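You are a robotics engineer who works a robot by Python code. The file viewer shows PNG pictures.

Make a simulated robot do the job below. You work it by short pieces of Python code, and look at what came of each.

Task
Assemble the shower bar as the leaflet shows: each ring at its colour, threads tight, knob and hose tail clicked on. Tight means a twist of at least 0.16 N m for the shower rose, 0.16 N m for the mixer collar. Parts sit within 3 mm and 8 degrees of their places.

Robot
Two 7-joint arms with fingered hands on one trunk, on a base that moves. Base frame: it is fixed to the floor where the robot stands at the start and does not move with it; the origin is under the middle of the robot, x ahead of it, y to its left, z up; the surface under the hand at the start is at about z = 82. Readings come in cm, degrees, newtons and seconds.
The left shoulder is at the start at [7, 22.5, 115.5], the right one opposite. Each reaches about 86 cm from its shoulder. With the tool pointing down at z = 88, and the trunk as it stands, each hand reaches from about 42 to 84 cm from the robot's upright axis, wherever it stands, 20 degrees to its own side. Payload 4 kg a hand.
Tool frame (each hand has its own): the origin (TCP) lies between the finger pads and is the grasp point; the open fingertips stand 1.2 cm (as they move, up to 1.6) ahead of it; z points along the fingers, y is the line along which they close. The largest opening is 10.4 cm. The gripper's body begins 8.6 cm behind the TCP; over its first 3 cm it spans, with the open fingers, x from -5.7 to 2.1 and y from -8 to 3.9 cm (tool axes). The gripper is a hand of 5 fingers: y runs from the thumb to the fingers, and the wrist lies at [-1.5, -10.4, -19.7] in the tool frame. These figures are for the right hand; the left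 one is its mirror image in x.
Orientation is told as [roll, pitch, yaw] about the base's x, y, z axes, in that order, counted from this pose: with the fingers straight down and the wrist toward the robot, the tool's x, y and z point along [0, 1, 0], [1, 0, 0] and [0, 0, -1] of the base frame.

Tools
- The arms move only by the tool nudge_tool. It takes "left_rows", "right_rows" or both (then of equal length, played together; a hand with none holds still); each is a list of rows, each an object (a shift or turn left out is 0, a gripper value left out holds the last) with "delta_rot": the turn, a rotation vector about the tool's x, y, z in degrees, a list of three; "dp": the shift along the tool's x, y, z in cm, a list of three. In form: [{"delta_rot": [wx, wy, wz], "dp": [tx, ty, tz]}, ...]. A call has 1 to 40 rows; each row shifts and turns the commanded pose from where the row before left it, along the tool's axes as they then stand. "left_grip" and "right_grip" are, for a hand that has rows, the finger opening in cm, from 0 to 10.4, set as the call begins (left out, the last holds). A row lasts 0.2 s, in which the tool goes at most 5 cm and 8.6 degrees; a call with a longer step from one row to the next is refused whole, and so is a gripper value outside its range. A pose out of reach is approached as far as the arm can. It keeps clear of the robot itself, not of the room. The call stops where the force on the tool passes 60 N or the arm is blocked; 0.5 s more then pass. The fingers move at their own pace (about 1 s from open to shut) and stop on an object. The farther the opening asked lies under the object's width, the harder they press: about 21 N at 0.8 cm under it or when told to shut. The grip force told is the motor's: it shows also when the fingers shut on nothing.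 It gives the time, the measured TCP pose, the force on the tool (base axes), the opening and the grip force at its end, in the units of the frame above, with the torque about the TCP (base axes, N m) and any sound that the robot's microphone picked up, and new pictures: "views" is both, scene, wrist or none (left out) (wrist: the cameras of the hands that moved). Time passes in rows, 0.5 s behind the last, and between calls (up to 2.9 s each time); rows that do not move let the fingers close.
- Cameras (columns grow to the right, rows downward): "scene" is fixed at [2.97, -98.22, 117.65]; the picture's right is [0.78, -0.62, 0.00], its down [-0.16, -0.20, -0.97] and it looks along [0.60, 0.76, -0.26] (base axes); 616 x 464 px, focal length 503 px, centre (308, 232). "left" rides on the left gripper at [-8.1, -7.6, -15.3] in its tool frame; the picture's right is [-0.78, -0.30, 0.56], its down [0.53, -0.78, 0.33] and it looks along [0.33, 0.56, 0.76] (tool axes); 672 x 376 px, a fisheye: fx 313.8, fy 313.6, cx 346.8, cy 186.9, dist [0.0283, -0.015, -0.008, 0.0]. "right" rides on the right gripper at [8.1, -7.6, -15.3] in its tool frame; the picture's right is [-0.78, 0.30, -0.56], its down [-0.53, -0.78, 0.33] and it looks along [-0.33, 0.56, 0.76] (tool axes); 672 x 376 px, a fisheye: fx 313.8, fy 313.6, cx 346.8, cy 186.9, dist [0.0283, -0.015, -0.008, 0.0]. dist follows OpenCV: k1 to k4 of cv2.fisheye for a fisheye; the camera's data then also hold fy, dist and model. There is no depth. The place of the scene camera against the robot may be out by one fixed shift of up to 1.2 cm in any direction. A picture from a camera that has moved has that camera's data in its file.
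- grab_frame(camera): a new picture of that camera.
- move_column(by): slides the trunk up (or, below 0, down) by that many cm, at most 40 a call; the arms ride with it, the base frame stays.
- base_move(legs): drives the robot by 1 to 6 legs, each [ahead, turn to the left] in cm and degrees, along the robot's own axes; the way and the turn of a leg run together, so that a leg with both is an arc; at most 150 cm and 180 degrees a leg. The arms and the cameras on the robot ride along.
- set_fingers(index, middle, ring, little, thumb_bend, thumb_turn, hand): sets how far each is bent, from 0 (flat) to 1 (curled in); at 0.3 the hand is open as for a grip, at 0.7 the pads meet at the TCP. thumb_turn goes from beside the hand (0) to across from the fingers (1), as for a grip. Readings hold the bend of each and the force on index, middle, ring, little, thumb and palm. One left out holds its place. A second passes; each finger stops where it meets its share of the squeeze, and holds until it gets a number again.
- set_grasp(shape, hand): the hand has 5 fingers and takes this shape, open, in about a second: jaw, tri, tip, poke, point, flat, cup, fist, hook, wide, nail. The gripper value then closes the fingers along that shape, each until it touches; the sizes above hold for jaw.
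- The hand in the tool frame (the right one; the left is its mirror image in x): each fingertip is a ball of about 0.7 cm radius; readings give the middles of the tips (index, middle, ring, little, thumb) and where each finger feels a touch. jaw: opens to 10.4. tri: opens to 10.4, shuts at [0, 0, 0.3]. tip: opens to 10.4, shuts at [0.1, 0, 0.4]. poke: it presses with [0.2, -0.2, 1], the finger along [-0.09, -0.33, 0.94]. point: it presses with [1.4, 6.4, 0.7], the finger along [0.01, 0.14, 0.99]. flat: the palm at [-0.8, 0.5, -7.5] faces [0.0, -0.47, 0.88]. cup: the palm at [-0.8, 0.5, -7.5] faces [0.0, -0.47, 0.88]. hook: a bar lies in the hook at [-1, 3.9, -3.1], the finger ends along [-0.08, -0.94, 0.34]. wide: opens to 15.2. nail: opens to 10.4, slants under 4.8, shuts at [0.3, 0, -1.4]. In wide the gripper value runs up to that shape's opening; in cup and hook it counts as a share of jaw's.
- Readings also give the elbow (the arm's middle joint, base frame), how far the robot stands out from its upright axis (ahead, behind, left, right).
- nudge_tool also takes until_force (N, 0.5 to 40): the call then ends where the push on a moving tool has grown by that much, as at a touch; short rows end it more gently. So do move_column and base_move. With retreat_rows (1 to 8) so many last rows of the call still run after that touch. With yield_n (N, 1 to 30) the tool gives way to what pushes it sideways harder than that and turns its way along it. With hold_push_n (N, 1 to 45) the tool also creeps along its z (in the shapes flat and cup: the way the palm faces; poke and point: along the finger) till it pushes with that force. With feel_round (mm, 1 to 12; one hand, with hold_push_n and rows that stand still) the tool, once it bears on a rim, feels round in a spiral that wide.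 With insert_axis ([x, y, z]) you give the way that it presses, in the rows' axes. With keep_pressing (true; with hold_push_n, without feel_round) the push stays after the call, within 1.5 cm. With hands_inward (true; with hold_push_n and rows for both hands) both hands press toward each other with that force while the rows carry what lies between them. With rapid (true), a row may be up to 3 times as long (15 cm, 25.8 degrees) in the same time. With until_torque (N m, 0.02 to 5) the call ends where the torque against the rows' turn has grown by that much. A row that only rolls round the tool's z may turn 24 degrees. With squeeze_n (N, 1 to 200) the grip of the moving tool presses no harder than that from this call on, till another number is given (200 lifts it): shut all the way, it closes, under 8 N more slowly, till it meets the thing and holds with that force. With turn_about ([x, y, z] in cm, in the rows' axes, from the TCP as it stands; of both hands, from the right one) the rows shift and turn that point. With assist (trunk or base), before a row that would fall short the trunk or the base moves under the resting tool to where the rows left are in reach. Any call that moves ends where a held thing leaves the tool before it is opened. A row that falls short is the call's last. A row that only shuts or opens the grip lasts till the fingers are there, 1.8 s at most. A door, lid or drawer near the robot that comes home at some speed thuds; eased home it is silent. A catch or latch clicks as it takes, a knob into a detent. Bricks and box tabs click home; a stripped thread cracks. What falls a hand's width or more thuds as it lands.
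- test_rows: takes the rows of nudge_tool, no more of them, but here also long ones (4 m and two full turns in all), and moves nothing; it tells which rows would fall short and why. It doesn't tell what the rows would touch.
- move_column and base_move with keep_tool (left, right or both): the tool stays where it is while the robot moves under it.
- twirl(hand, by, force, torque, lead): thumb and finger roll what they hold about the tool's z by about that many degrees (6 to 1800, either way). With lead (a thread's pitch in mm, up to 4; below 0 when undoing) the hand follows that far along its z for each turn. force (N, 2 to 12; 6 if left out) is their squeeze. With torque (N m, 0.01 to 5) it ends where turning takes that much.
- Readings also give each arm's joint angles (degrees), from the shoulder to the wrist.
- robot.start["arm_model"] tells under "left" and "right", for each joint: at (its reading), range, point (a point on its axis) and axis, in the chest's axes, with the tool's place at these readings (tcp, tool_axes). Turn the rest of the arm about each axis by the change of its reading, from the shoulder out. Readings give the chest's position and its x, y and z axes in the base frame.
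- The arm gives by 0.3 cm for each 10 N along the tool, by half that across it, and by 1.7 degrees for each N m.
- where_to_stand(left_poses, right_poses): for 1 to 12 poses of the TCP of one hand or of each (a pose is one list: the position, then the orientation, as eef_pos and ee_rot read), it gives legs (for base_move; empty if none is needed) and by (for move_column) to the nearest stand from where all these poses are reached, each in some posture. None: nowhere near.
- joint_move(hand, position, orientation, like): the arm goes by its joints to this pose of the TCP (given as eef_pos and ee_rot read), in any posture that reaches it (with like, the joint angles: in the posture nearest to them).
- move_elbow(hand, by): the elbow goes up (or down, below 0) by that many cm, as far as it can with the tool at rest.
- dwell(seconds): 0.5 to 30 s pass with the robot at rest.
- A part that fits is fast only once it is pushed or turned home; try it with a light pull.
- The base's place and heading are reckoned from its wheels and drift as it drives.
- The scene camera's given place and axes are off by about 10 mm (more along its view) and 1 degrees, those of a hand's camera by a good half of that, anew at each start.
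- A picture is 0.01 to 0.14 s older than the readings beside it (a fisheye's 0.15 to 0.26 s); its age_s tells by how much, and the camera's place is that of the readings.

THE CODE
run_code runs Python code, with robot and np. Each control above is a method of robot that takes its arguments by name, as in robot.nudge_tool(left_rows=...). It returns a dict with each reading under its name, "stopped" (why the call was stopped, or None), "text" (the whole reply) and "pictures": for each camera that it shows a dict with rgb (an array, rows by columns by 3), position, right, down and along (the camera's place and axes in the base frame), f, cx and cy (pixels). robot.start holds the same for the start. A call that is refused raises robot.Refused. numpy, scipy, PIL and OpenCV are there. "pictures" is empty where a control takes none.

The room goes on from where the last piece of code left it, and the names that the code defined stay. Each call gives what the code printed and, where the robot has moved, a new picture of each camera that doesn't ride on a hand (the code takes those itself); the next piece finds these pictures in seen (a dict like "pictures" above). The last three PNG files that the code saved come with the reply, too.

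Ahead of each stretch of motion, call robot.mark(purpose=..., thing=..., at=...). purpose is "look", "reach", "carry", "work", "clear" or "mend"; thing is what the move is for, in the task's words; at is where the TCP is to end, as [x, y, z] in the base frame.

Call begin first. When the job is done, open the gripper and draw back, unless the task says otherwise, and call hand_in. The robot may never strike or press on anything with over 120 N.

Request:
begin()

```text
The code runs in /workdir/runs/start0.
time: 0.0
left_eef_pos: [60.6, 4.03, 111.65]
left_ee_rot: [0.1, 0.0, 0.0]
left_ft_force: [-0.3, -0.2, 1.1]
left_torque: [0.01, 0.0, 0.0]
left_finger_gap: 10.34
left_grasp_force: 0.0
left_shape: jaw
left_bend: [0.3, 0.3, 0.3, 0.3, 0.3, 0.97]
left_finger forces: [0.0, 0.0, 0.0, 0.1, 0.1, 0.0]
left_fingertips: [[-0.56, 5.77, 0.28], [1.09, 5.9, 0.45], [2.83, 5.96, 0.03], [4.31, 5.65, -1.85], [0.02, -5.85, 0.23]]
left_joint angles: [75.7, 4.9, -37.4, 87.7, 28.6, -115.2, 41.6]
left_elbow: [39.47, 24.17, 109.05]
right_eef_pos: [37.54, -35.37, 110.62]
right_ee_rot: [0.0, 0.0, 0.0]
right_ft_force: [-0.1, -0.5, 0.5]
right_torque: [-0.01, 0.01, -0.02]
right_finger_gap: 10.34
right_grasp_force: 0.1
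right_shape: jaw
right_bend: [0.3, 0.3, 0.3, 0.3, 0.3, 0.97]
right_finger forces: [0.0, 0.0, 0.0, 0.0, 0.0, 0.1]
right_fingertips: [[0.63, 5.82, 0.39], [-1.13, 5.89, 0.47], [-2.83, 5.91, -0.02], [-4.27, 5.68, -1.94], [0.04, -5.93, 0.23]]
right_joint angles: [30.2, 127.8, -15.1, 133.8, 106.9, -49.4, 34.6]
right_elbow: [-1.4, -49.08, 133.81]
trunk travel left (down, up): [-65.0, 29.0]
robot x, y, heading: [-0.03, 0.11, 0.1]
stands out: [68.2, 27.0, 31.1, 56.9]
chest position: [0.01, -0.06, 115.48]
chest axes: [[1.0, 0.0, -0.0002], [0.0, 1.0, 0.0001], [0.0002, -0.0001, 1.0]]
at 0 s; pictures: scene
```

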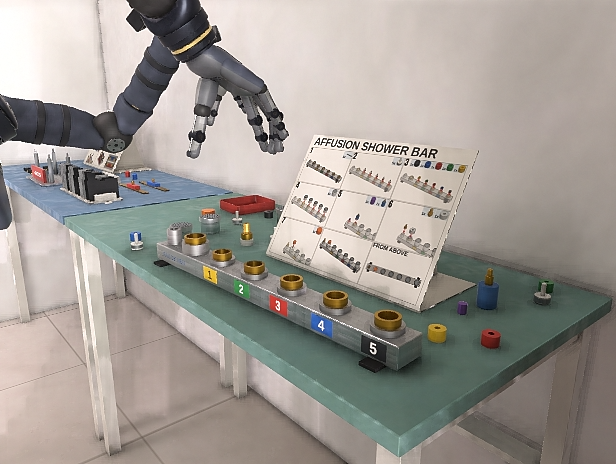

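```python
from PIL import Image
import json
print(robot.start.keys())
print(robot.start['arm_model'])
P={}
for c in ['scene','left','right']:
    r=robot.grab_frame(camera=c)
    p=r['pictures'][c]; P[c]=p
    print(c,{k:v for k,v in p.items() if k!='rgb'})
    im=Image.fromarray(p['rgb']); im.resize((im.width*2,im.height*2),Image.LANCZOS).save(c+'.png')
```

```text
dict_keys(['stopped', 'text', 'time', 'left_eef_pos', 'left_ee_rot', 'left_ft_force', 'left_torque', 'left_finger_gap', 'left_grasp_force', 'left_shape', 'left_bend', 'left_finger forces', 'left_fingertips', 'left_joint angles', 'left_elbow', 'right_eef_pos', 'right_ee_rot', 'right_ft_force', 'right_torque', 'right_finger_gap', 'right_grasp_force', 'right_shape', 'right_bend', 'right_finger forces', 'right_fingertips', 'right_joint angles', 'right_elbow', 'trunk travel left (down, up)', 'robot x, y, heading', 'stands out', 'chest position', 'chest axes', 'pictures', 'arm_model'])
{'left': {'at': [75.73, 4.93, -37.4, 87.73, 28.61, -115.17, 41.64], 'range': [[-66.0, 170.0], [-23.0, 147.0], [-147.0, 147.0], [2.0, 144.0], [-164.0, 164.0], [-115.0, 115.0], [-172.0, 172.0]], 'point': [[6.98, 15.52, 0.01], [6.98, 22.52, 0.0], [16.54, 23.37, -2.43], [39.34, 24.14, -6.58], [44.07, 18.4, 0.28], [50.06, 5.73, 16.02], [53.37, 5.73, 11.63]], 'axis': [[0.0, -1.0, 0.0001], [0.2463, 0.0001, 0.9692], [-0.9656, -0.086, 0.2454], [-0.0834, -0.7915, -0.6054], [-0.2843, 0.6012, -0.7468], [-0.5305, -0.7475, -0.3998], [-0.6019, 0.0001, 0.7986]], 'slides': [False, False, False, False, False, False, False], 'tcp': [60.51, 4.22, -3.7], 'tool_axes': [[-0.0001, 1.0, -0.0002], [1.0, 0.0001, 0.0001], [0.0001, -0.0002, -1.0]]}, 'right': {'at': [30.2, 127.82, -15.06, 133.75, 106.85, -49.4, 34.59], 'range': [[-66.0, 170.0], [-23.0, 147.0], [-147.0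, 147.0], [2.0, 144.0], [-164.0, 164.0], [-115.0, 115.0], [-172.0, 172.0]], 'point': [[6.98, -15.48, 0.01], [6.98, -22.48, 0.01], [3.93, -30.3, 5.26], [-1.32, -48.87, 18.12], [8.36, -45.95, 17.88], [27.14, -36.86, 14.86], [30.45, -36.86, 10.46]], 'axis': [[0.0, -1.0, 0.0001], [-0.8642, -0.0001, -0.5032], [-0.3085, -0.7899, 0.53], [-0.1593, 0.5922, 0.7899], [0.8907, 0.4312, -0.1437], [0.4536, -0.8231, 0.3416], [0.6017, 0.0001, -0.7987]], 'slides': [False, False, False, False, False, False, False], 'tcp': [37.58, -35.36, -4.87], 'tool_axes': [[-0.0002, 1.0, 0.0], [1.0, 0.0002, -0.0001], [-0.0001, 0.0, -1.0]]}}
scene {'position': array([  2.97, -98.22, 117.65]), 'right': array([ 0.7841, -0.6207,  0.    ]), 'down': array([-0.1583, -0.1999, -0.9669]), 'along': array([ 0.6002,  0.7581, -0.255 ]), 'f': 502.6, 'cx': 308.0, 'cy': 232.0, 'age_s': 0.063}
left {'position': array([ 53.02,  -3.98, 126.97]), 'right': array([-0.2963, -0.7763, -0.5564]), 'down': array([-0.7778,  0.5343, -0.3312]), 'along': array([ 0.5544,  0.3346, -0.762 ]), 'f': 313.8, 'cx': 346.8, 'cy': 186.9, 'fy': 313.6, 'dist': array([ 0.0283, -0.015 , -0.008 ,  0.    ]), 'model': 'fisheye', 'age_s': 0.187}
right {'position': array([ 29.97, -27.15, 125.93]), 'right': array([ 0.2977, -0.7764,  0.5556]), 'down': array([-0.7767, -0.5353, -0.3319]), 'along': array([ 0.555 , -0.3328, -0.7624]), 'f': 313.8, 'cx': 346.8, 'cy': 186.9, 'fy': 313.6, 'dist': array([ 0.0283, -0.015 , -0.008 ,  0.    ]), 'model': 'fisheye', 'age_s': 0.172}
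at 0 s; pictures: scene.png, left.png, right.png
```

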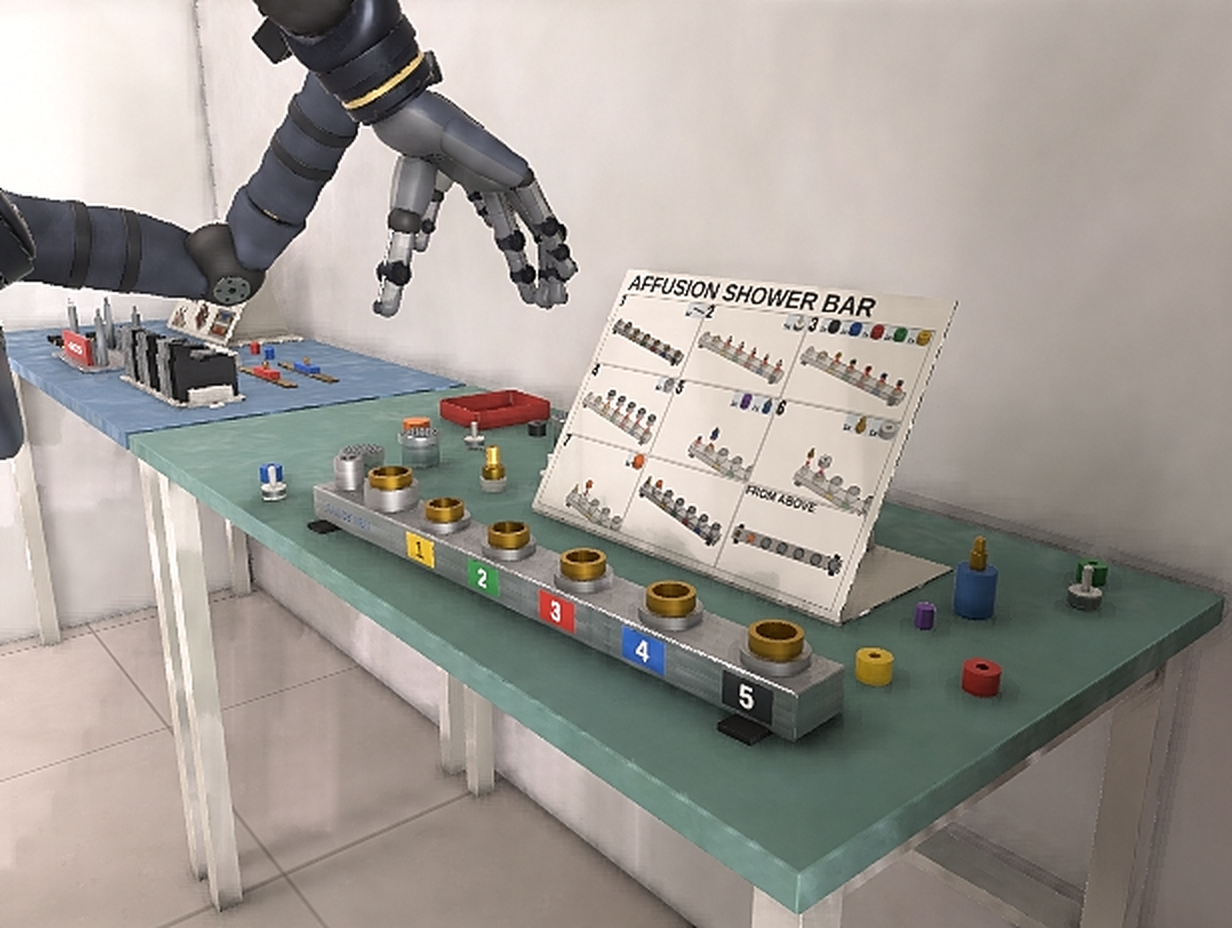

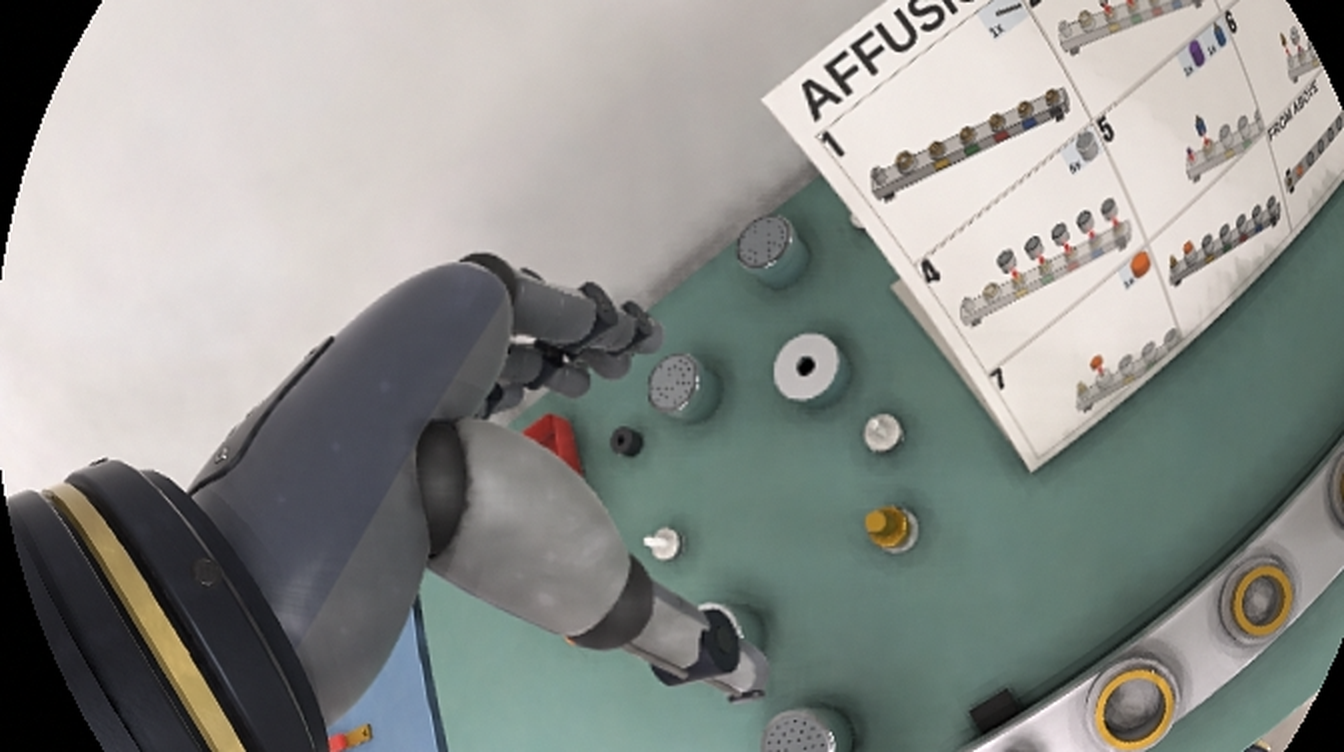

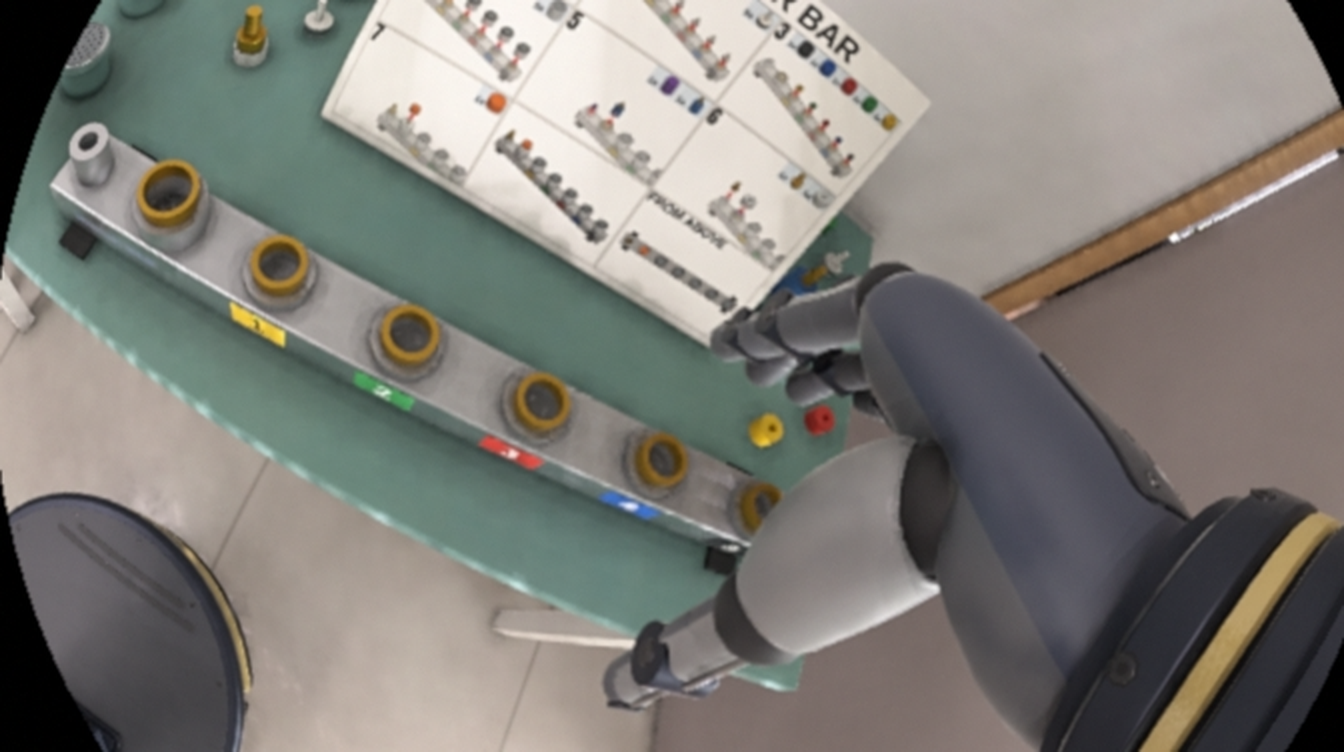

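```python
import cv2
def grab(c,n=1):
    ims=[]
    for i in range(n):
        p=robot.grab_frame(camera=c)['pictures'][c]; ims.append(p['rgb'].astype(float))
    p=dict(p); p['rgb']=np.clip(np.mean(ims,0)+.5,0,255).astype(np.uint8)
    return p
def crop(p,x0,y0,x1,y1,s,name):
    im=Image.fromarray(p['rgb'][y0:y1,x0:x1]); im=im.resize((int(im.width*s),int(im.height*s)),Image.BICUBIC); im.save(name); return im
S0=grab('scene',6); L0=grab('left',6); R0=grab('right',6)
crop(S0,260,125,490,320,6,'a.png')
crop(L0,380,0,672,240,5,'b.png')
crop(R0,150,0,470,180,5,'c.png')
```

```text
at 0 s; pictures: a.png, b.png, c.png
```

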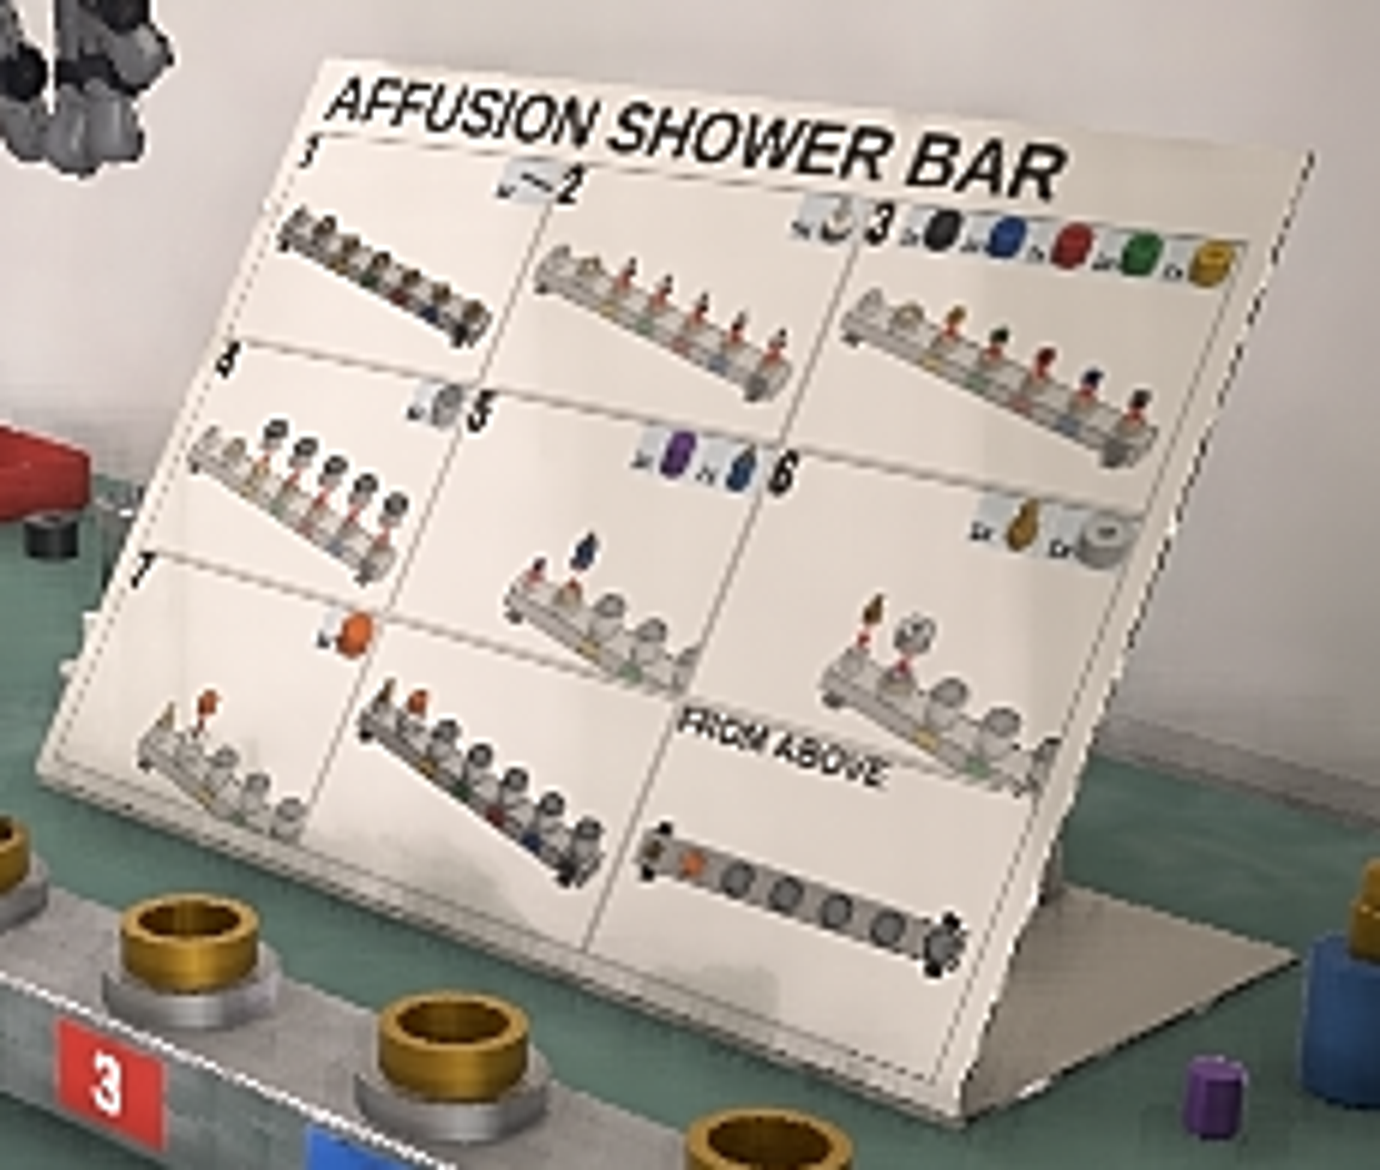

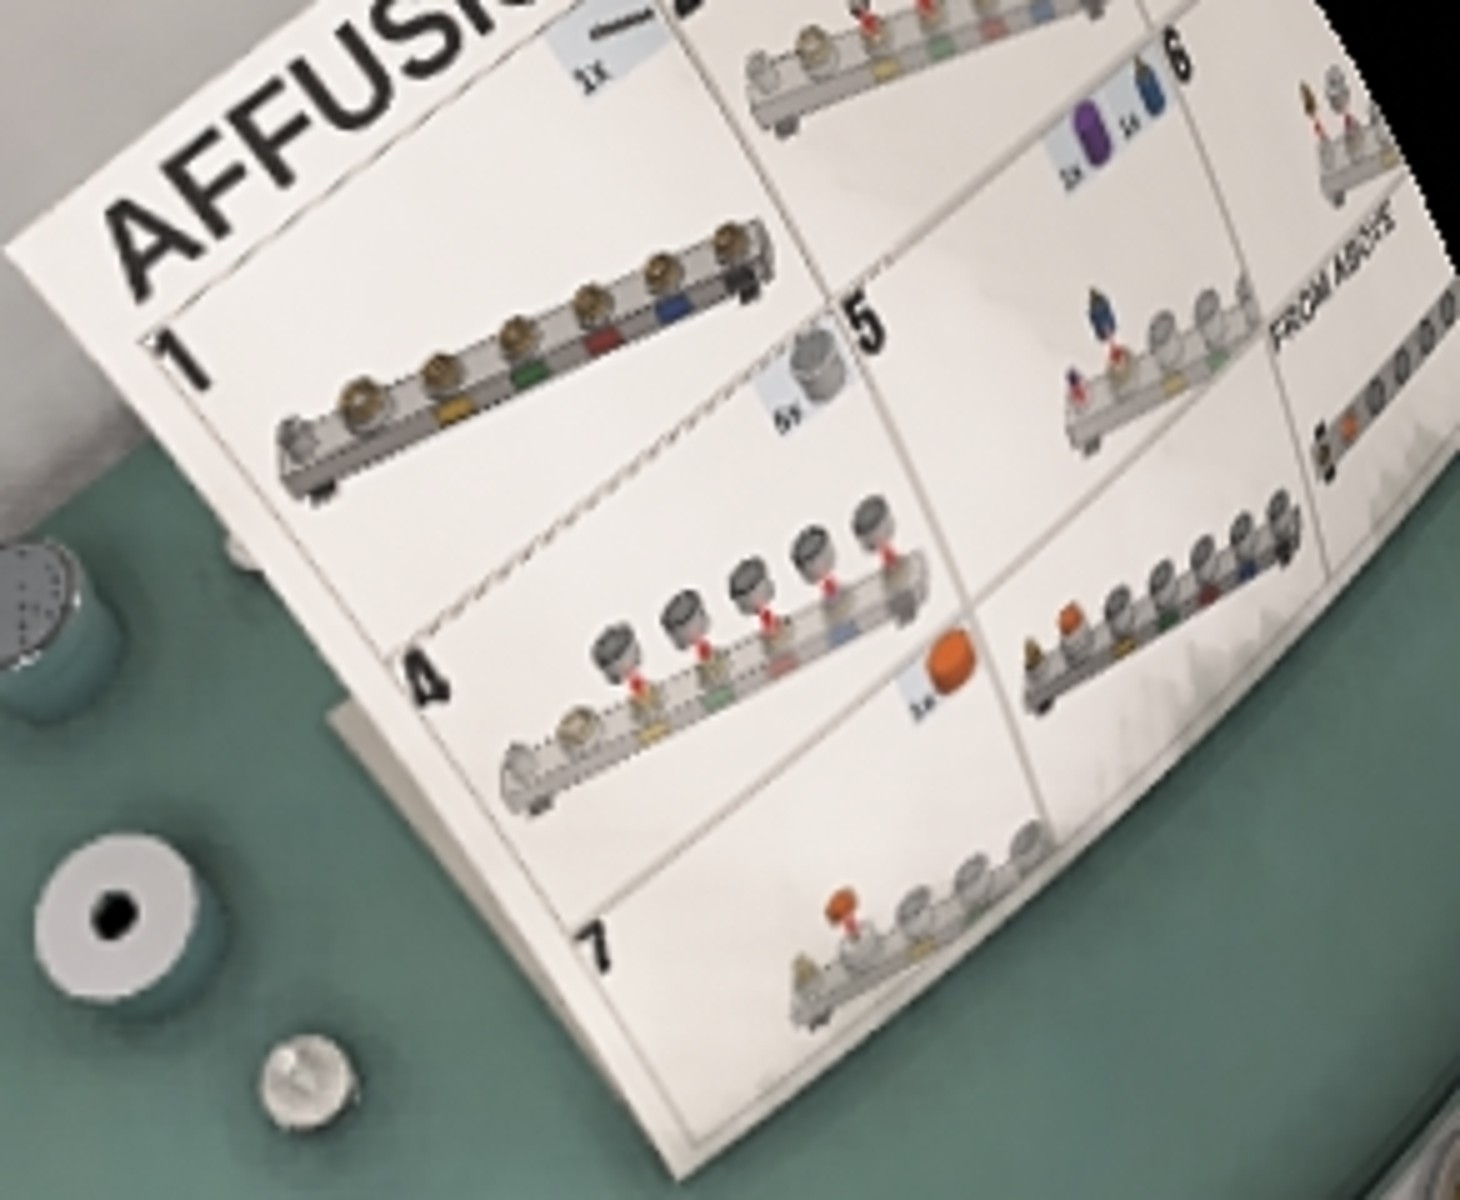

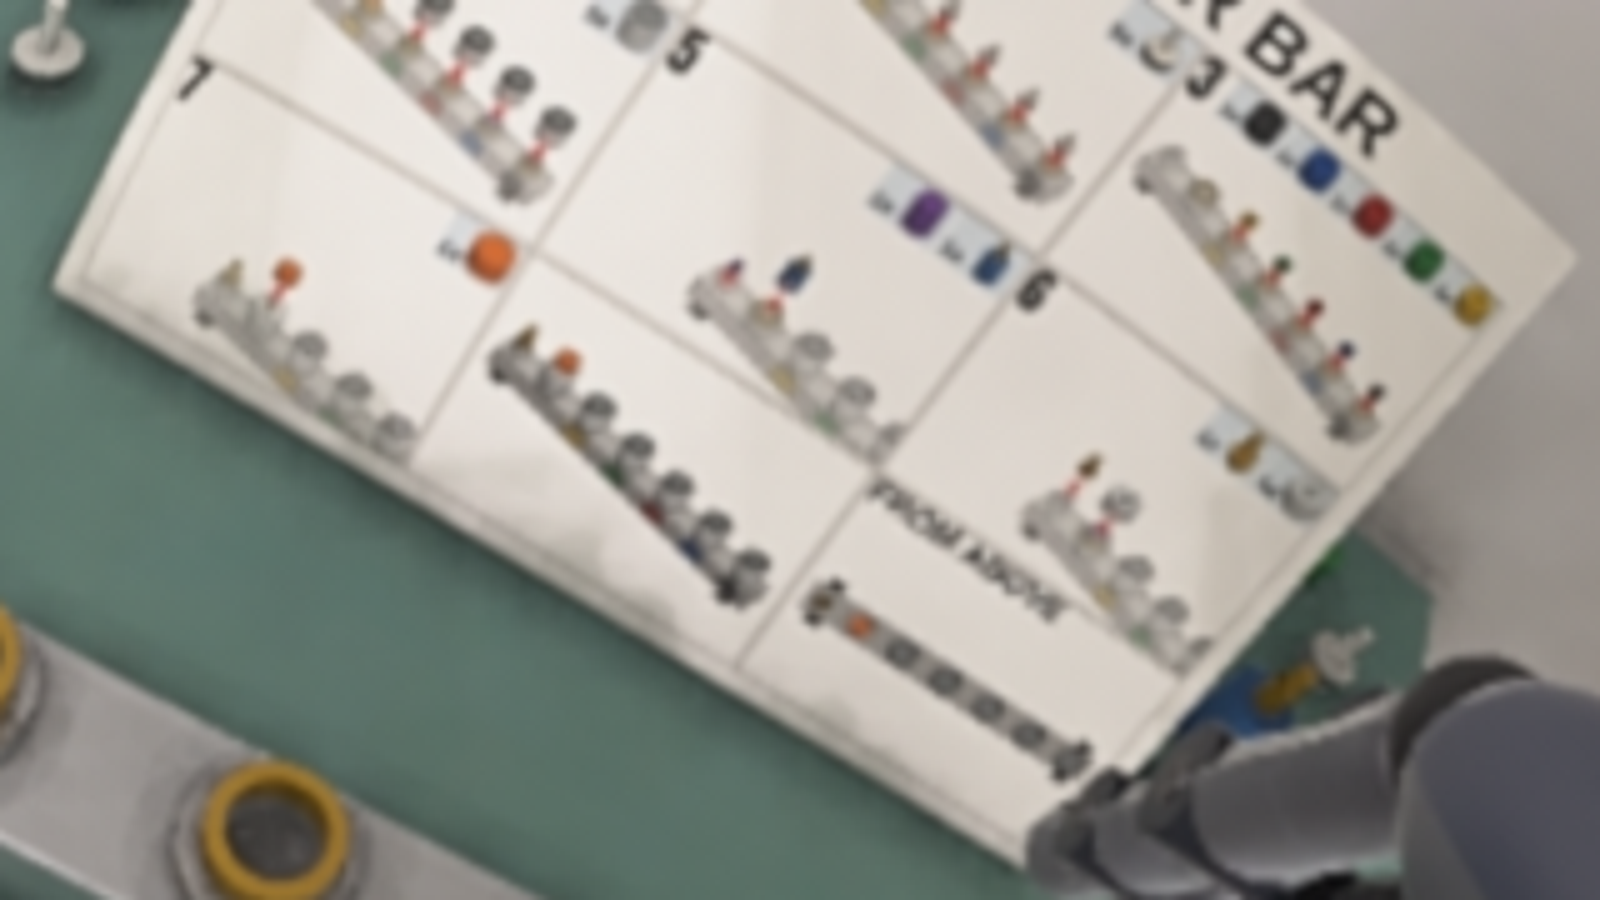

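```python
crop(S0,110,180,310,290,7,'a.png')
crop(S0,350,250,616,390,5.5,'b.png')
crop(L0,250,90,500,376,5,'c.png')
```

```text
at 0 s; pictures: a.png, b.png, c.png
```

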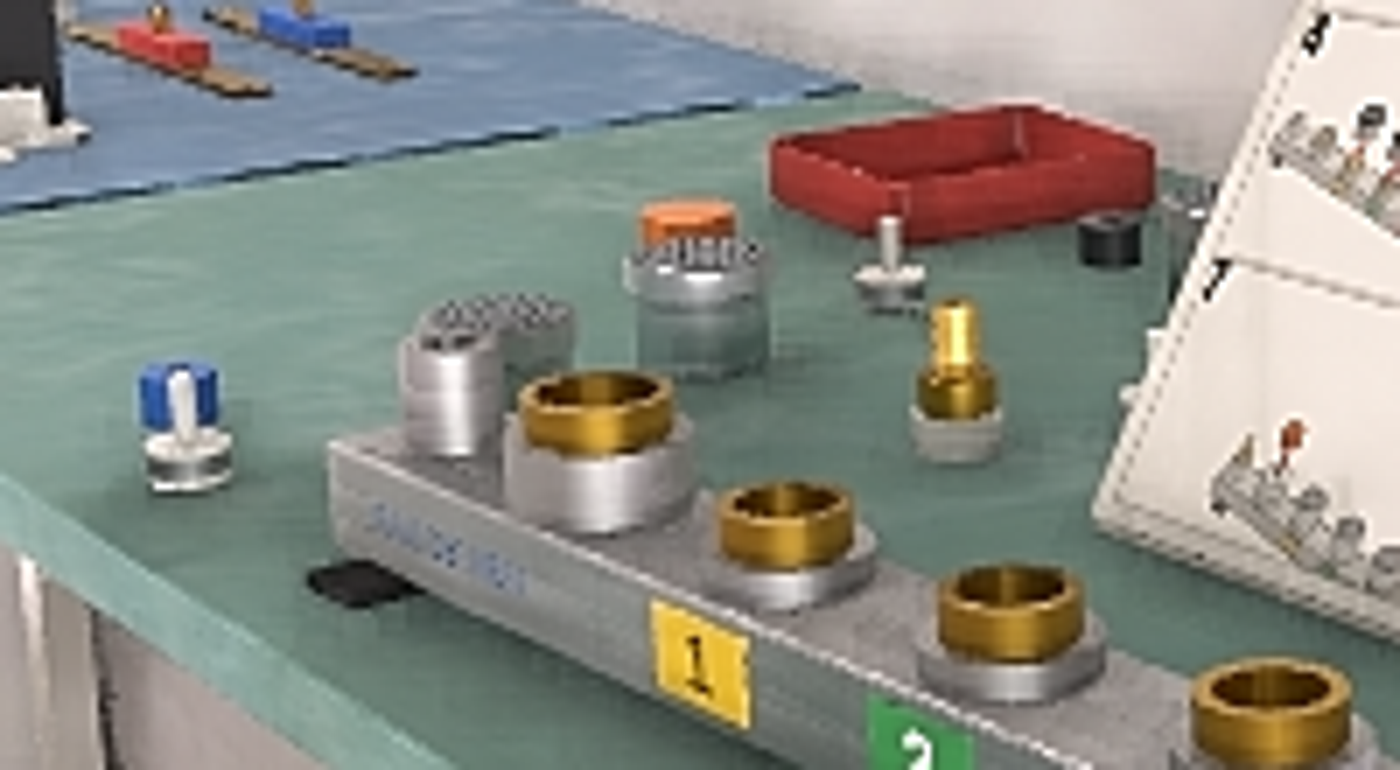

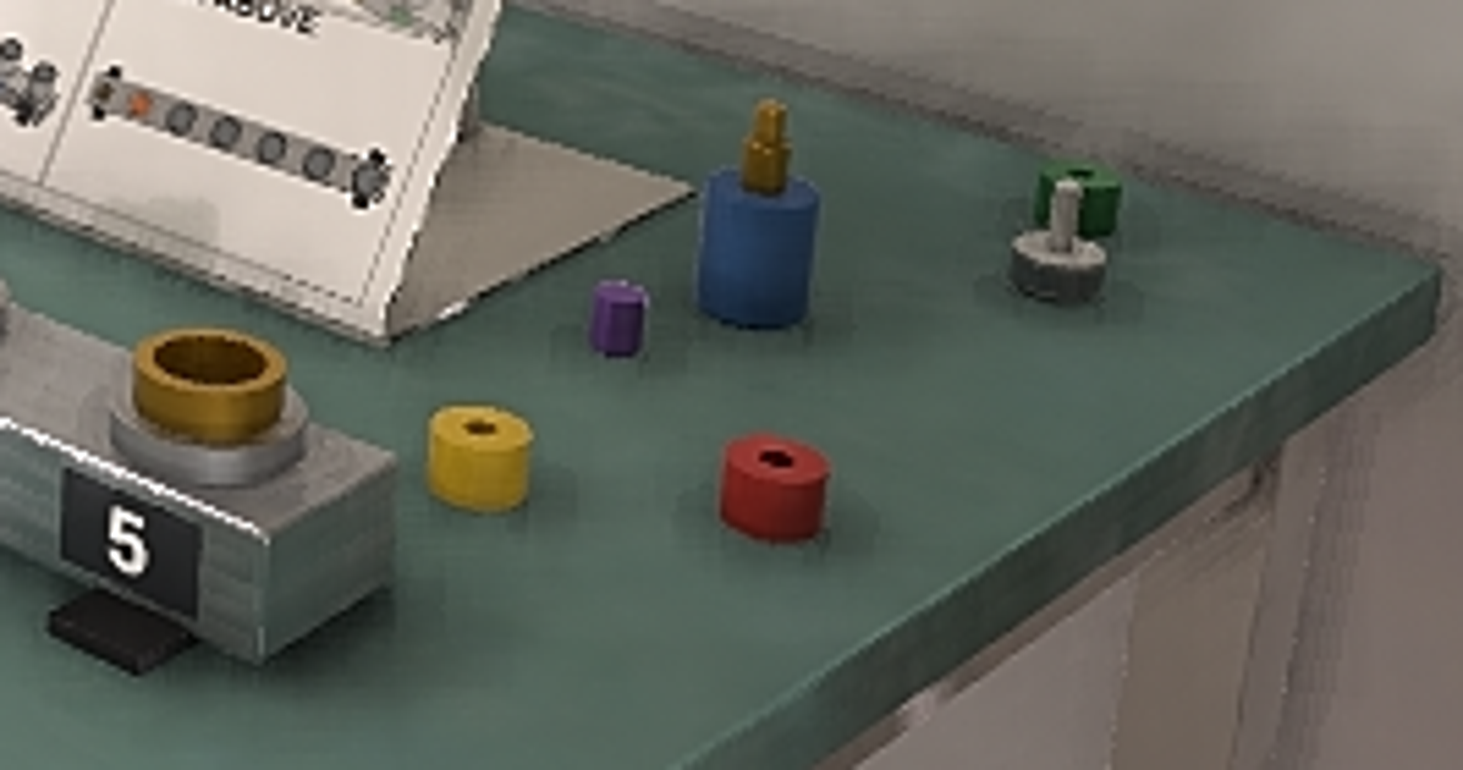

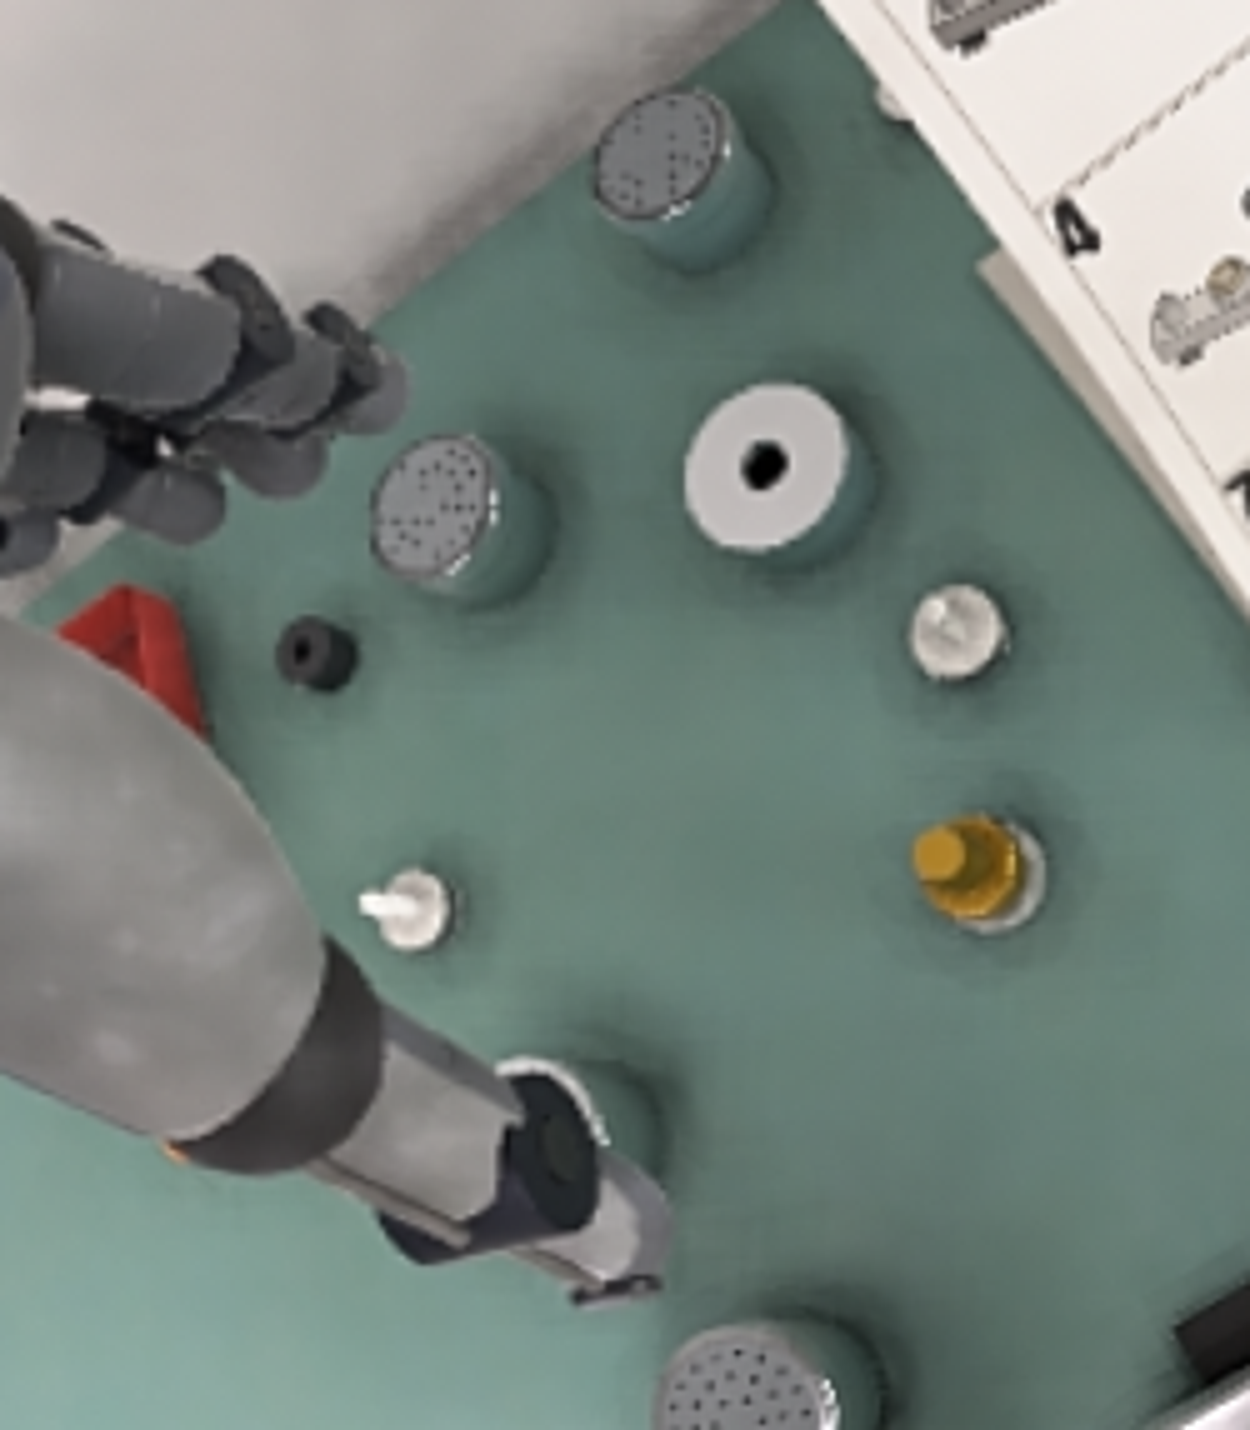

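```python
from scipy.spatial.transform import Rotation as Rot
from scipy.optimize import least_squares
np.set_printoptions(precision=2,suppress=True,linewidth=160)
def camR(p): return np.array([p['right'],p['down'],p['along']],float).T
def proj(p,X):
    X=np.asarray(X,float); c=(X-p['position'])@camR(p)
    if p.get('model')=='fisheye':
        r=np.hypot(c[...,0],c[...,1])+1e-12; th=np.arctan2(r,c[...,2]); k=p['dist']
        td=th*(1+k[0]*th**2+k[1]*th**4+k[2]*th**6+k[3]*th**8)
        return np.stack([p['cx']+p['f']*td*c[...,0]/r,p['cy']+p['fy']*td*c[...,1]/r],-1)
    return np.stack([p['cx']+p['f']*c[...,0]/c[...,2],p['cy']+p['f']*c[...,1]/c[...,2]],-1)
def ray(p,u,v):
    if p.get('model')=='fisheye':
        a=(u-p['cx'])/p['f']; b=(v-p['cy'])/p['fy']; td=np.hypot(a,b)+1e-12; th=td; k=p['dist']
        for i in range(20): th=td/(1+k[0]*th**2+k[1]*th**4+k[2]*th**6)
        d=np.array([np.sin(th)*a/td,np.sin(th)*b/td,np.cos(th)])
    else:
        d=np.array([(u-p['cx'])/p['f'],(v-p['cy'])/p['f'],1]); d/=np.linalg.norm(d)
    return camR(p)@d
def onz(p,u,v,z):
    d=ray(p,u,v); return p['position']+d*(z-p['position'][2])/d[2]
def tri(obs):
    A=np.zeros((3,3));b=np.zeros(3)
    for p,u,v in obs:
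        d=ray(p,u,v);M=np.eye(3)-np.outer(d,d);A+=M;b+=M@p['position']
    X=np.linalg.solve(A,b)
    return X,[proj(p,X)-[u,v] for p,u,v in obs]
from PIL import ImageDraw
def ortho(p,x0,x1,y0,y1,z,s,name=None,grid=5):
    # up = +x, left = +y
    xs=x1-(np.arange(int((x1-x0)*s))+.5)/s; ys=y1-(np.arange(int((y1-y0)*s))+.5)/s
    X=np.stack(list(np.meshgrid(xs,ys,indexing='ij'))+[np.full((len(xs),len(ys)),z)],-1)
    uv=proj(p,X).astype(np.float32)
    im=cv2.remap(p['rgb'],uv[...,0],uv[...,1],cv2.INTER_CUBIC)
    im=Image.fromarray(im)
    if grid:
        d=ImageDraw.Draw(im)
        for x in np.arange(np.ceil(x0/grid)*grid,x1,grid):
            for y in np.arange(np.ceil(y0/grid)*grid,y1,grid):
                a,b=(y1-y)*s,(x1-x)*s; d.line([a-3,b,a+3,b],fill=(255,0,255)); d.line([a,b-3,a,b+3],fill=(255,0,255))
            d.text((2,(x1-x)*s-5),'%g'%x,fill=(255,255,0))
        for y in np.arange(np.ceil(y0/grid)*grid,y1,grid): d.text(((y1-y)*s-5,2),'%g'%y,fill=(255,255,0))
    if name: im.save(name)
    return im
ortho(S0,25,100,-75,45,82,12,'a.png');ortho(L0,25,100,-75,45,82,12,'b.png');ortho(R0,25,100,-75,45,82,12,'c.png')
```

```text
at 0 s; pictures: a.png, b.png, c.png
```

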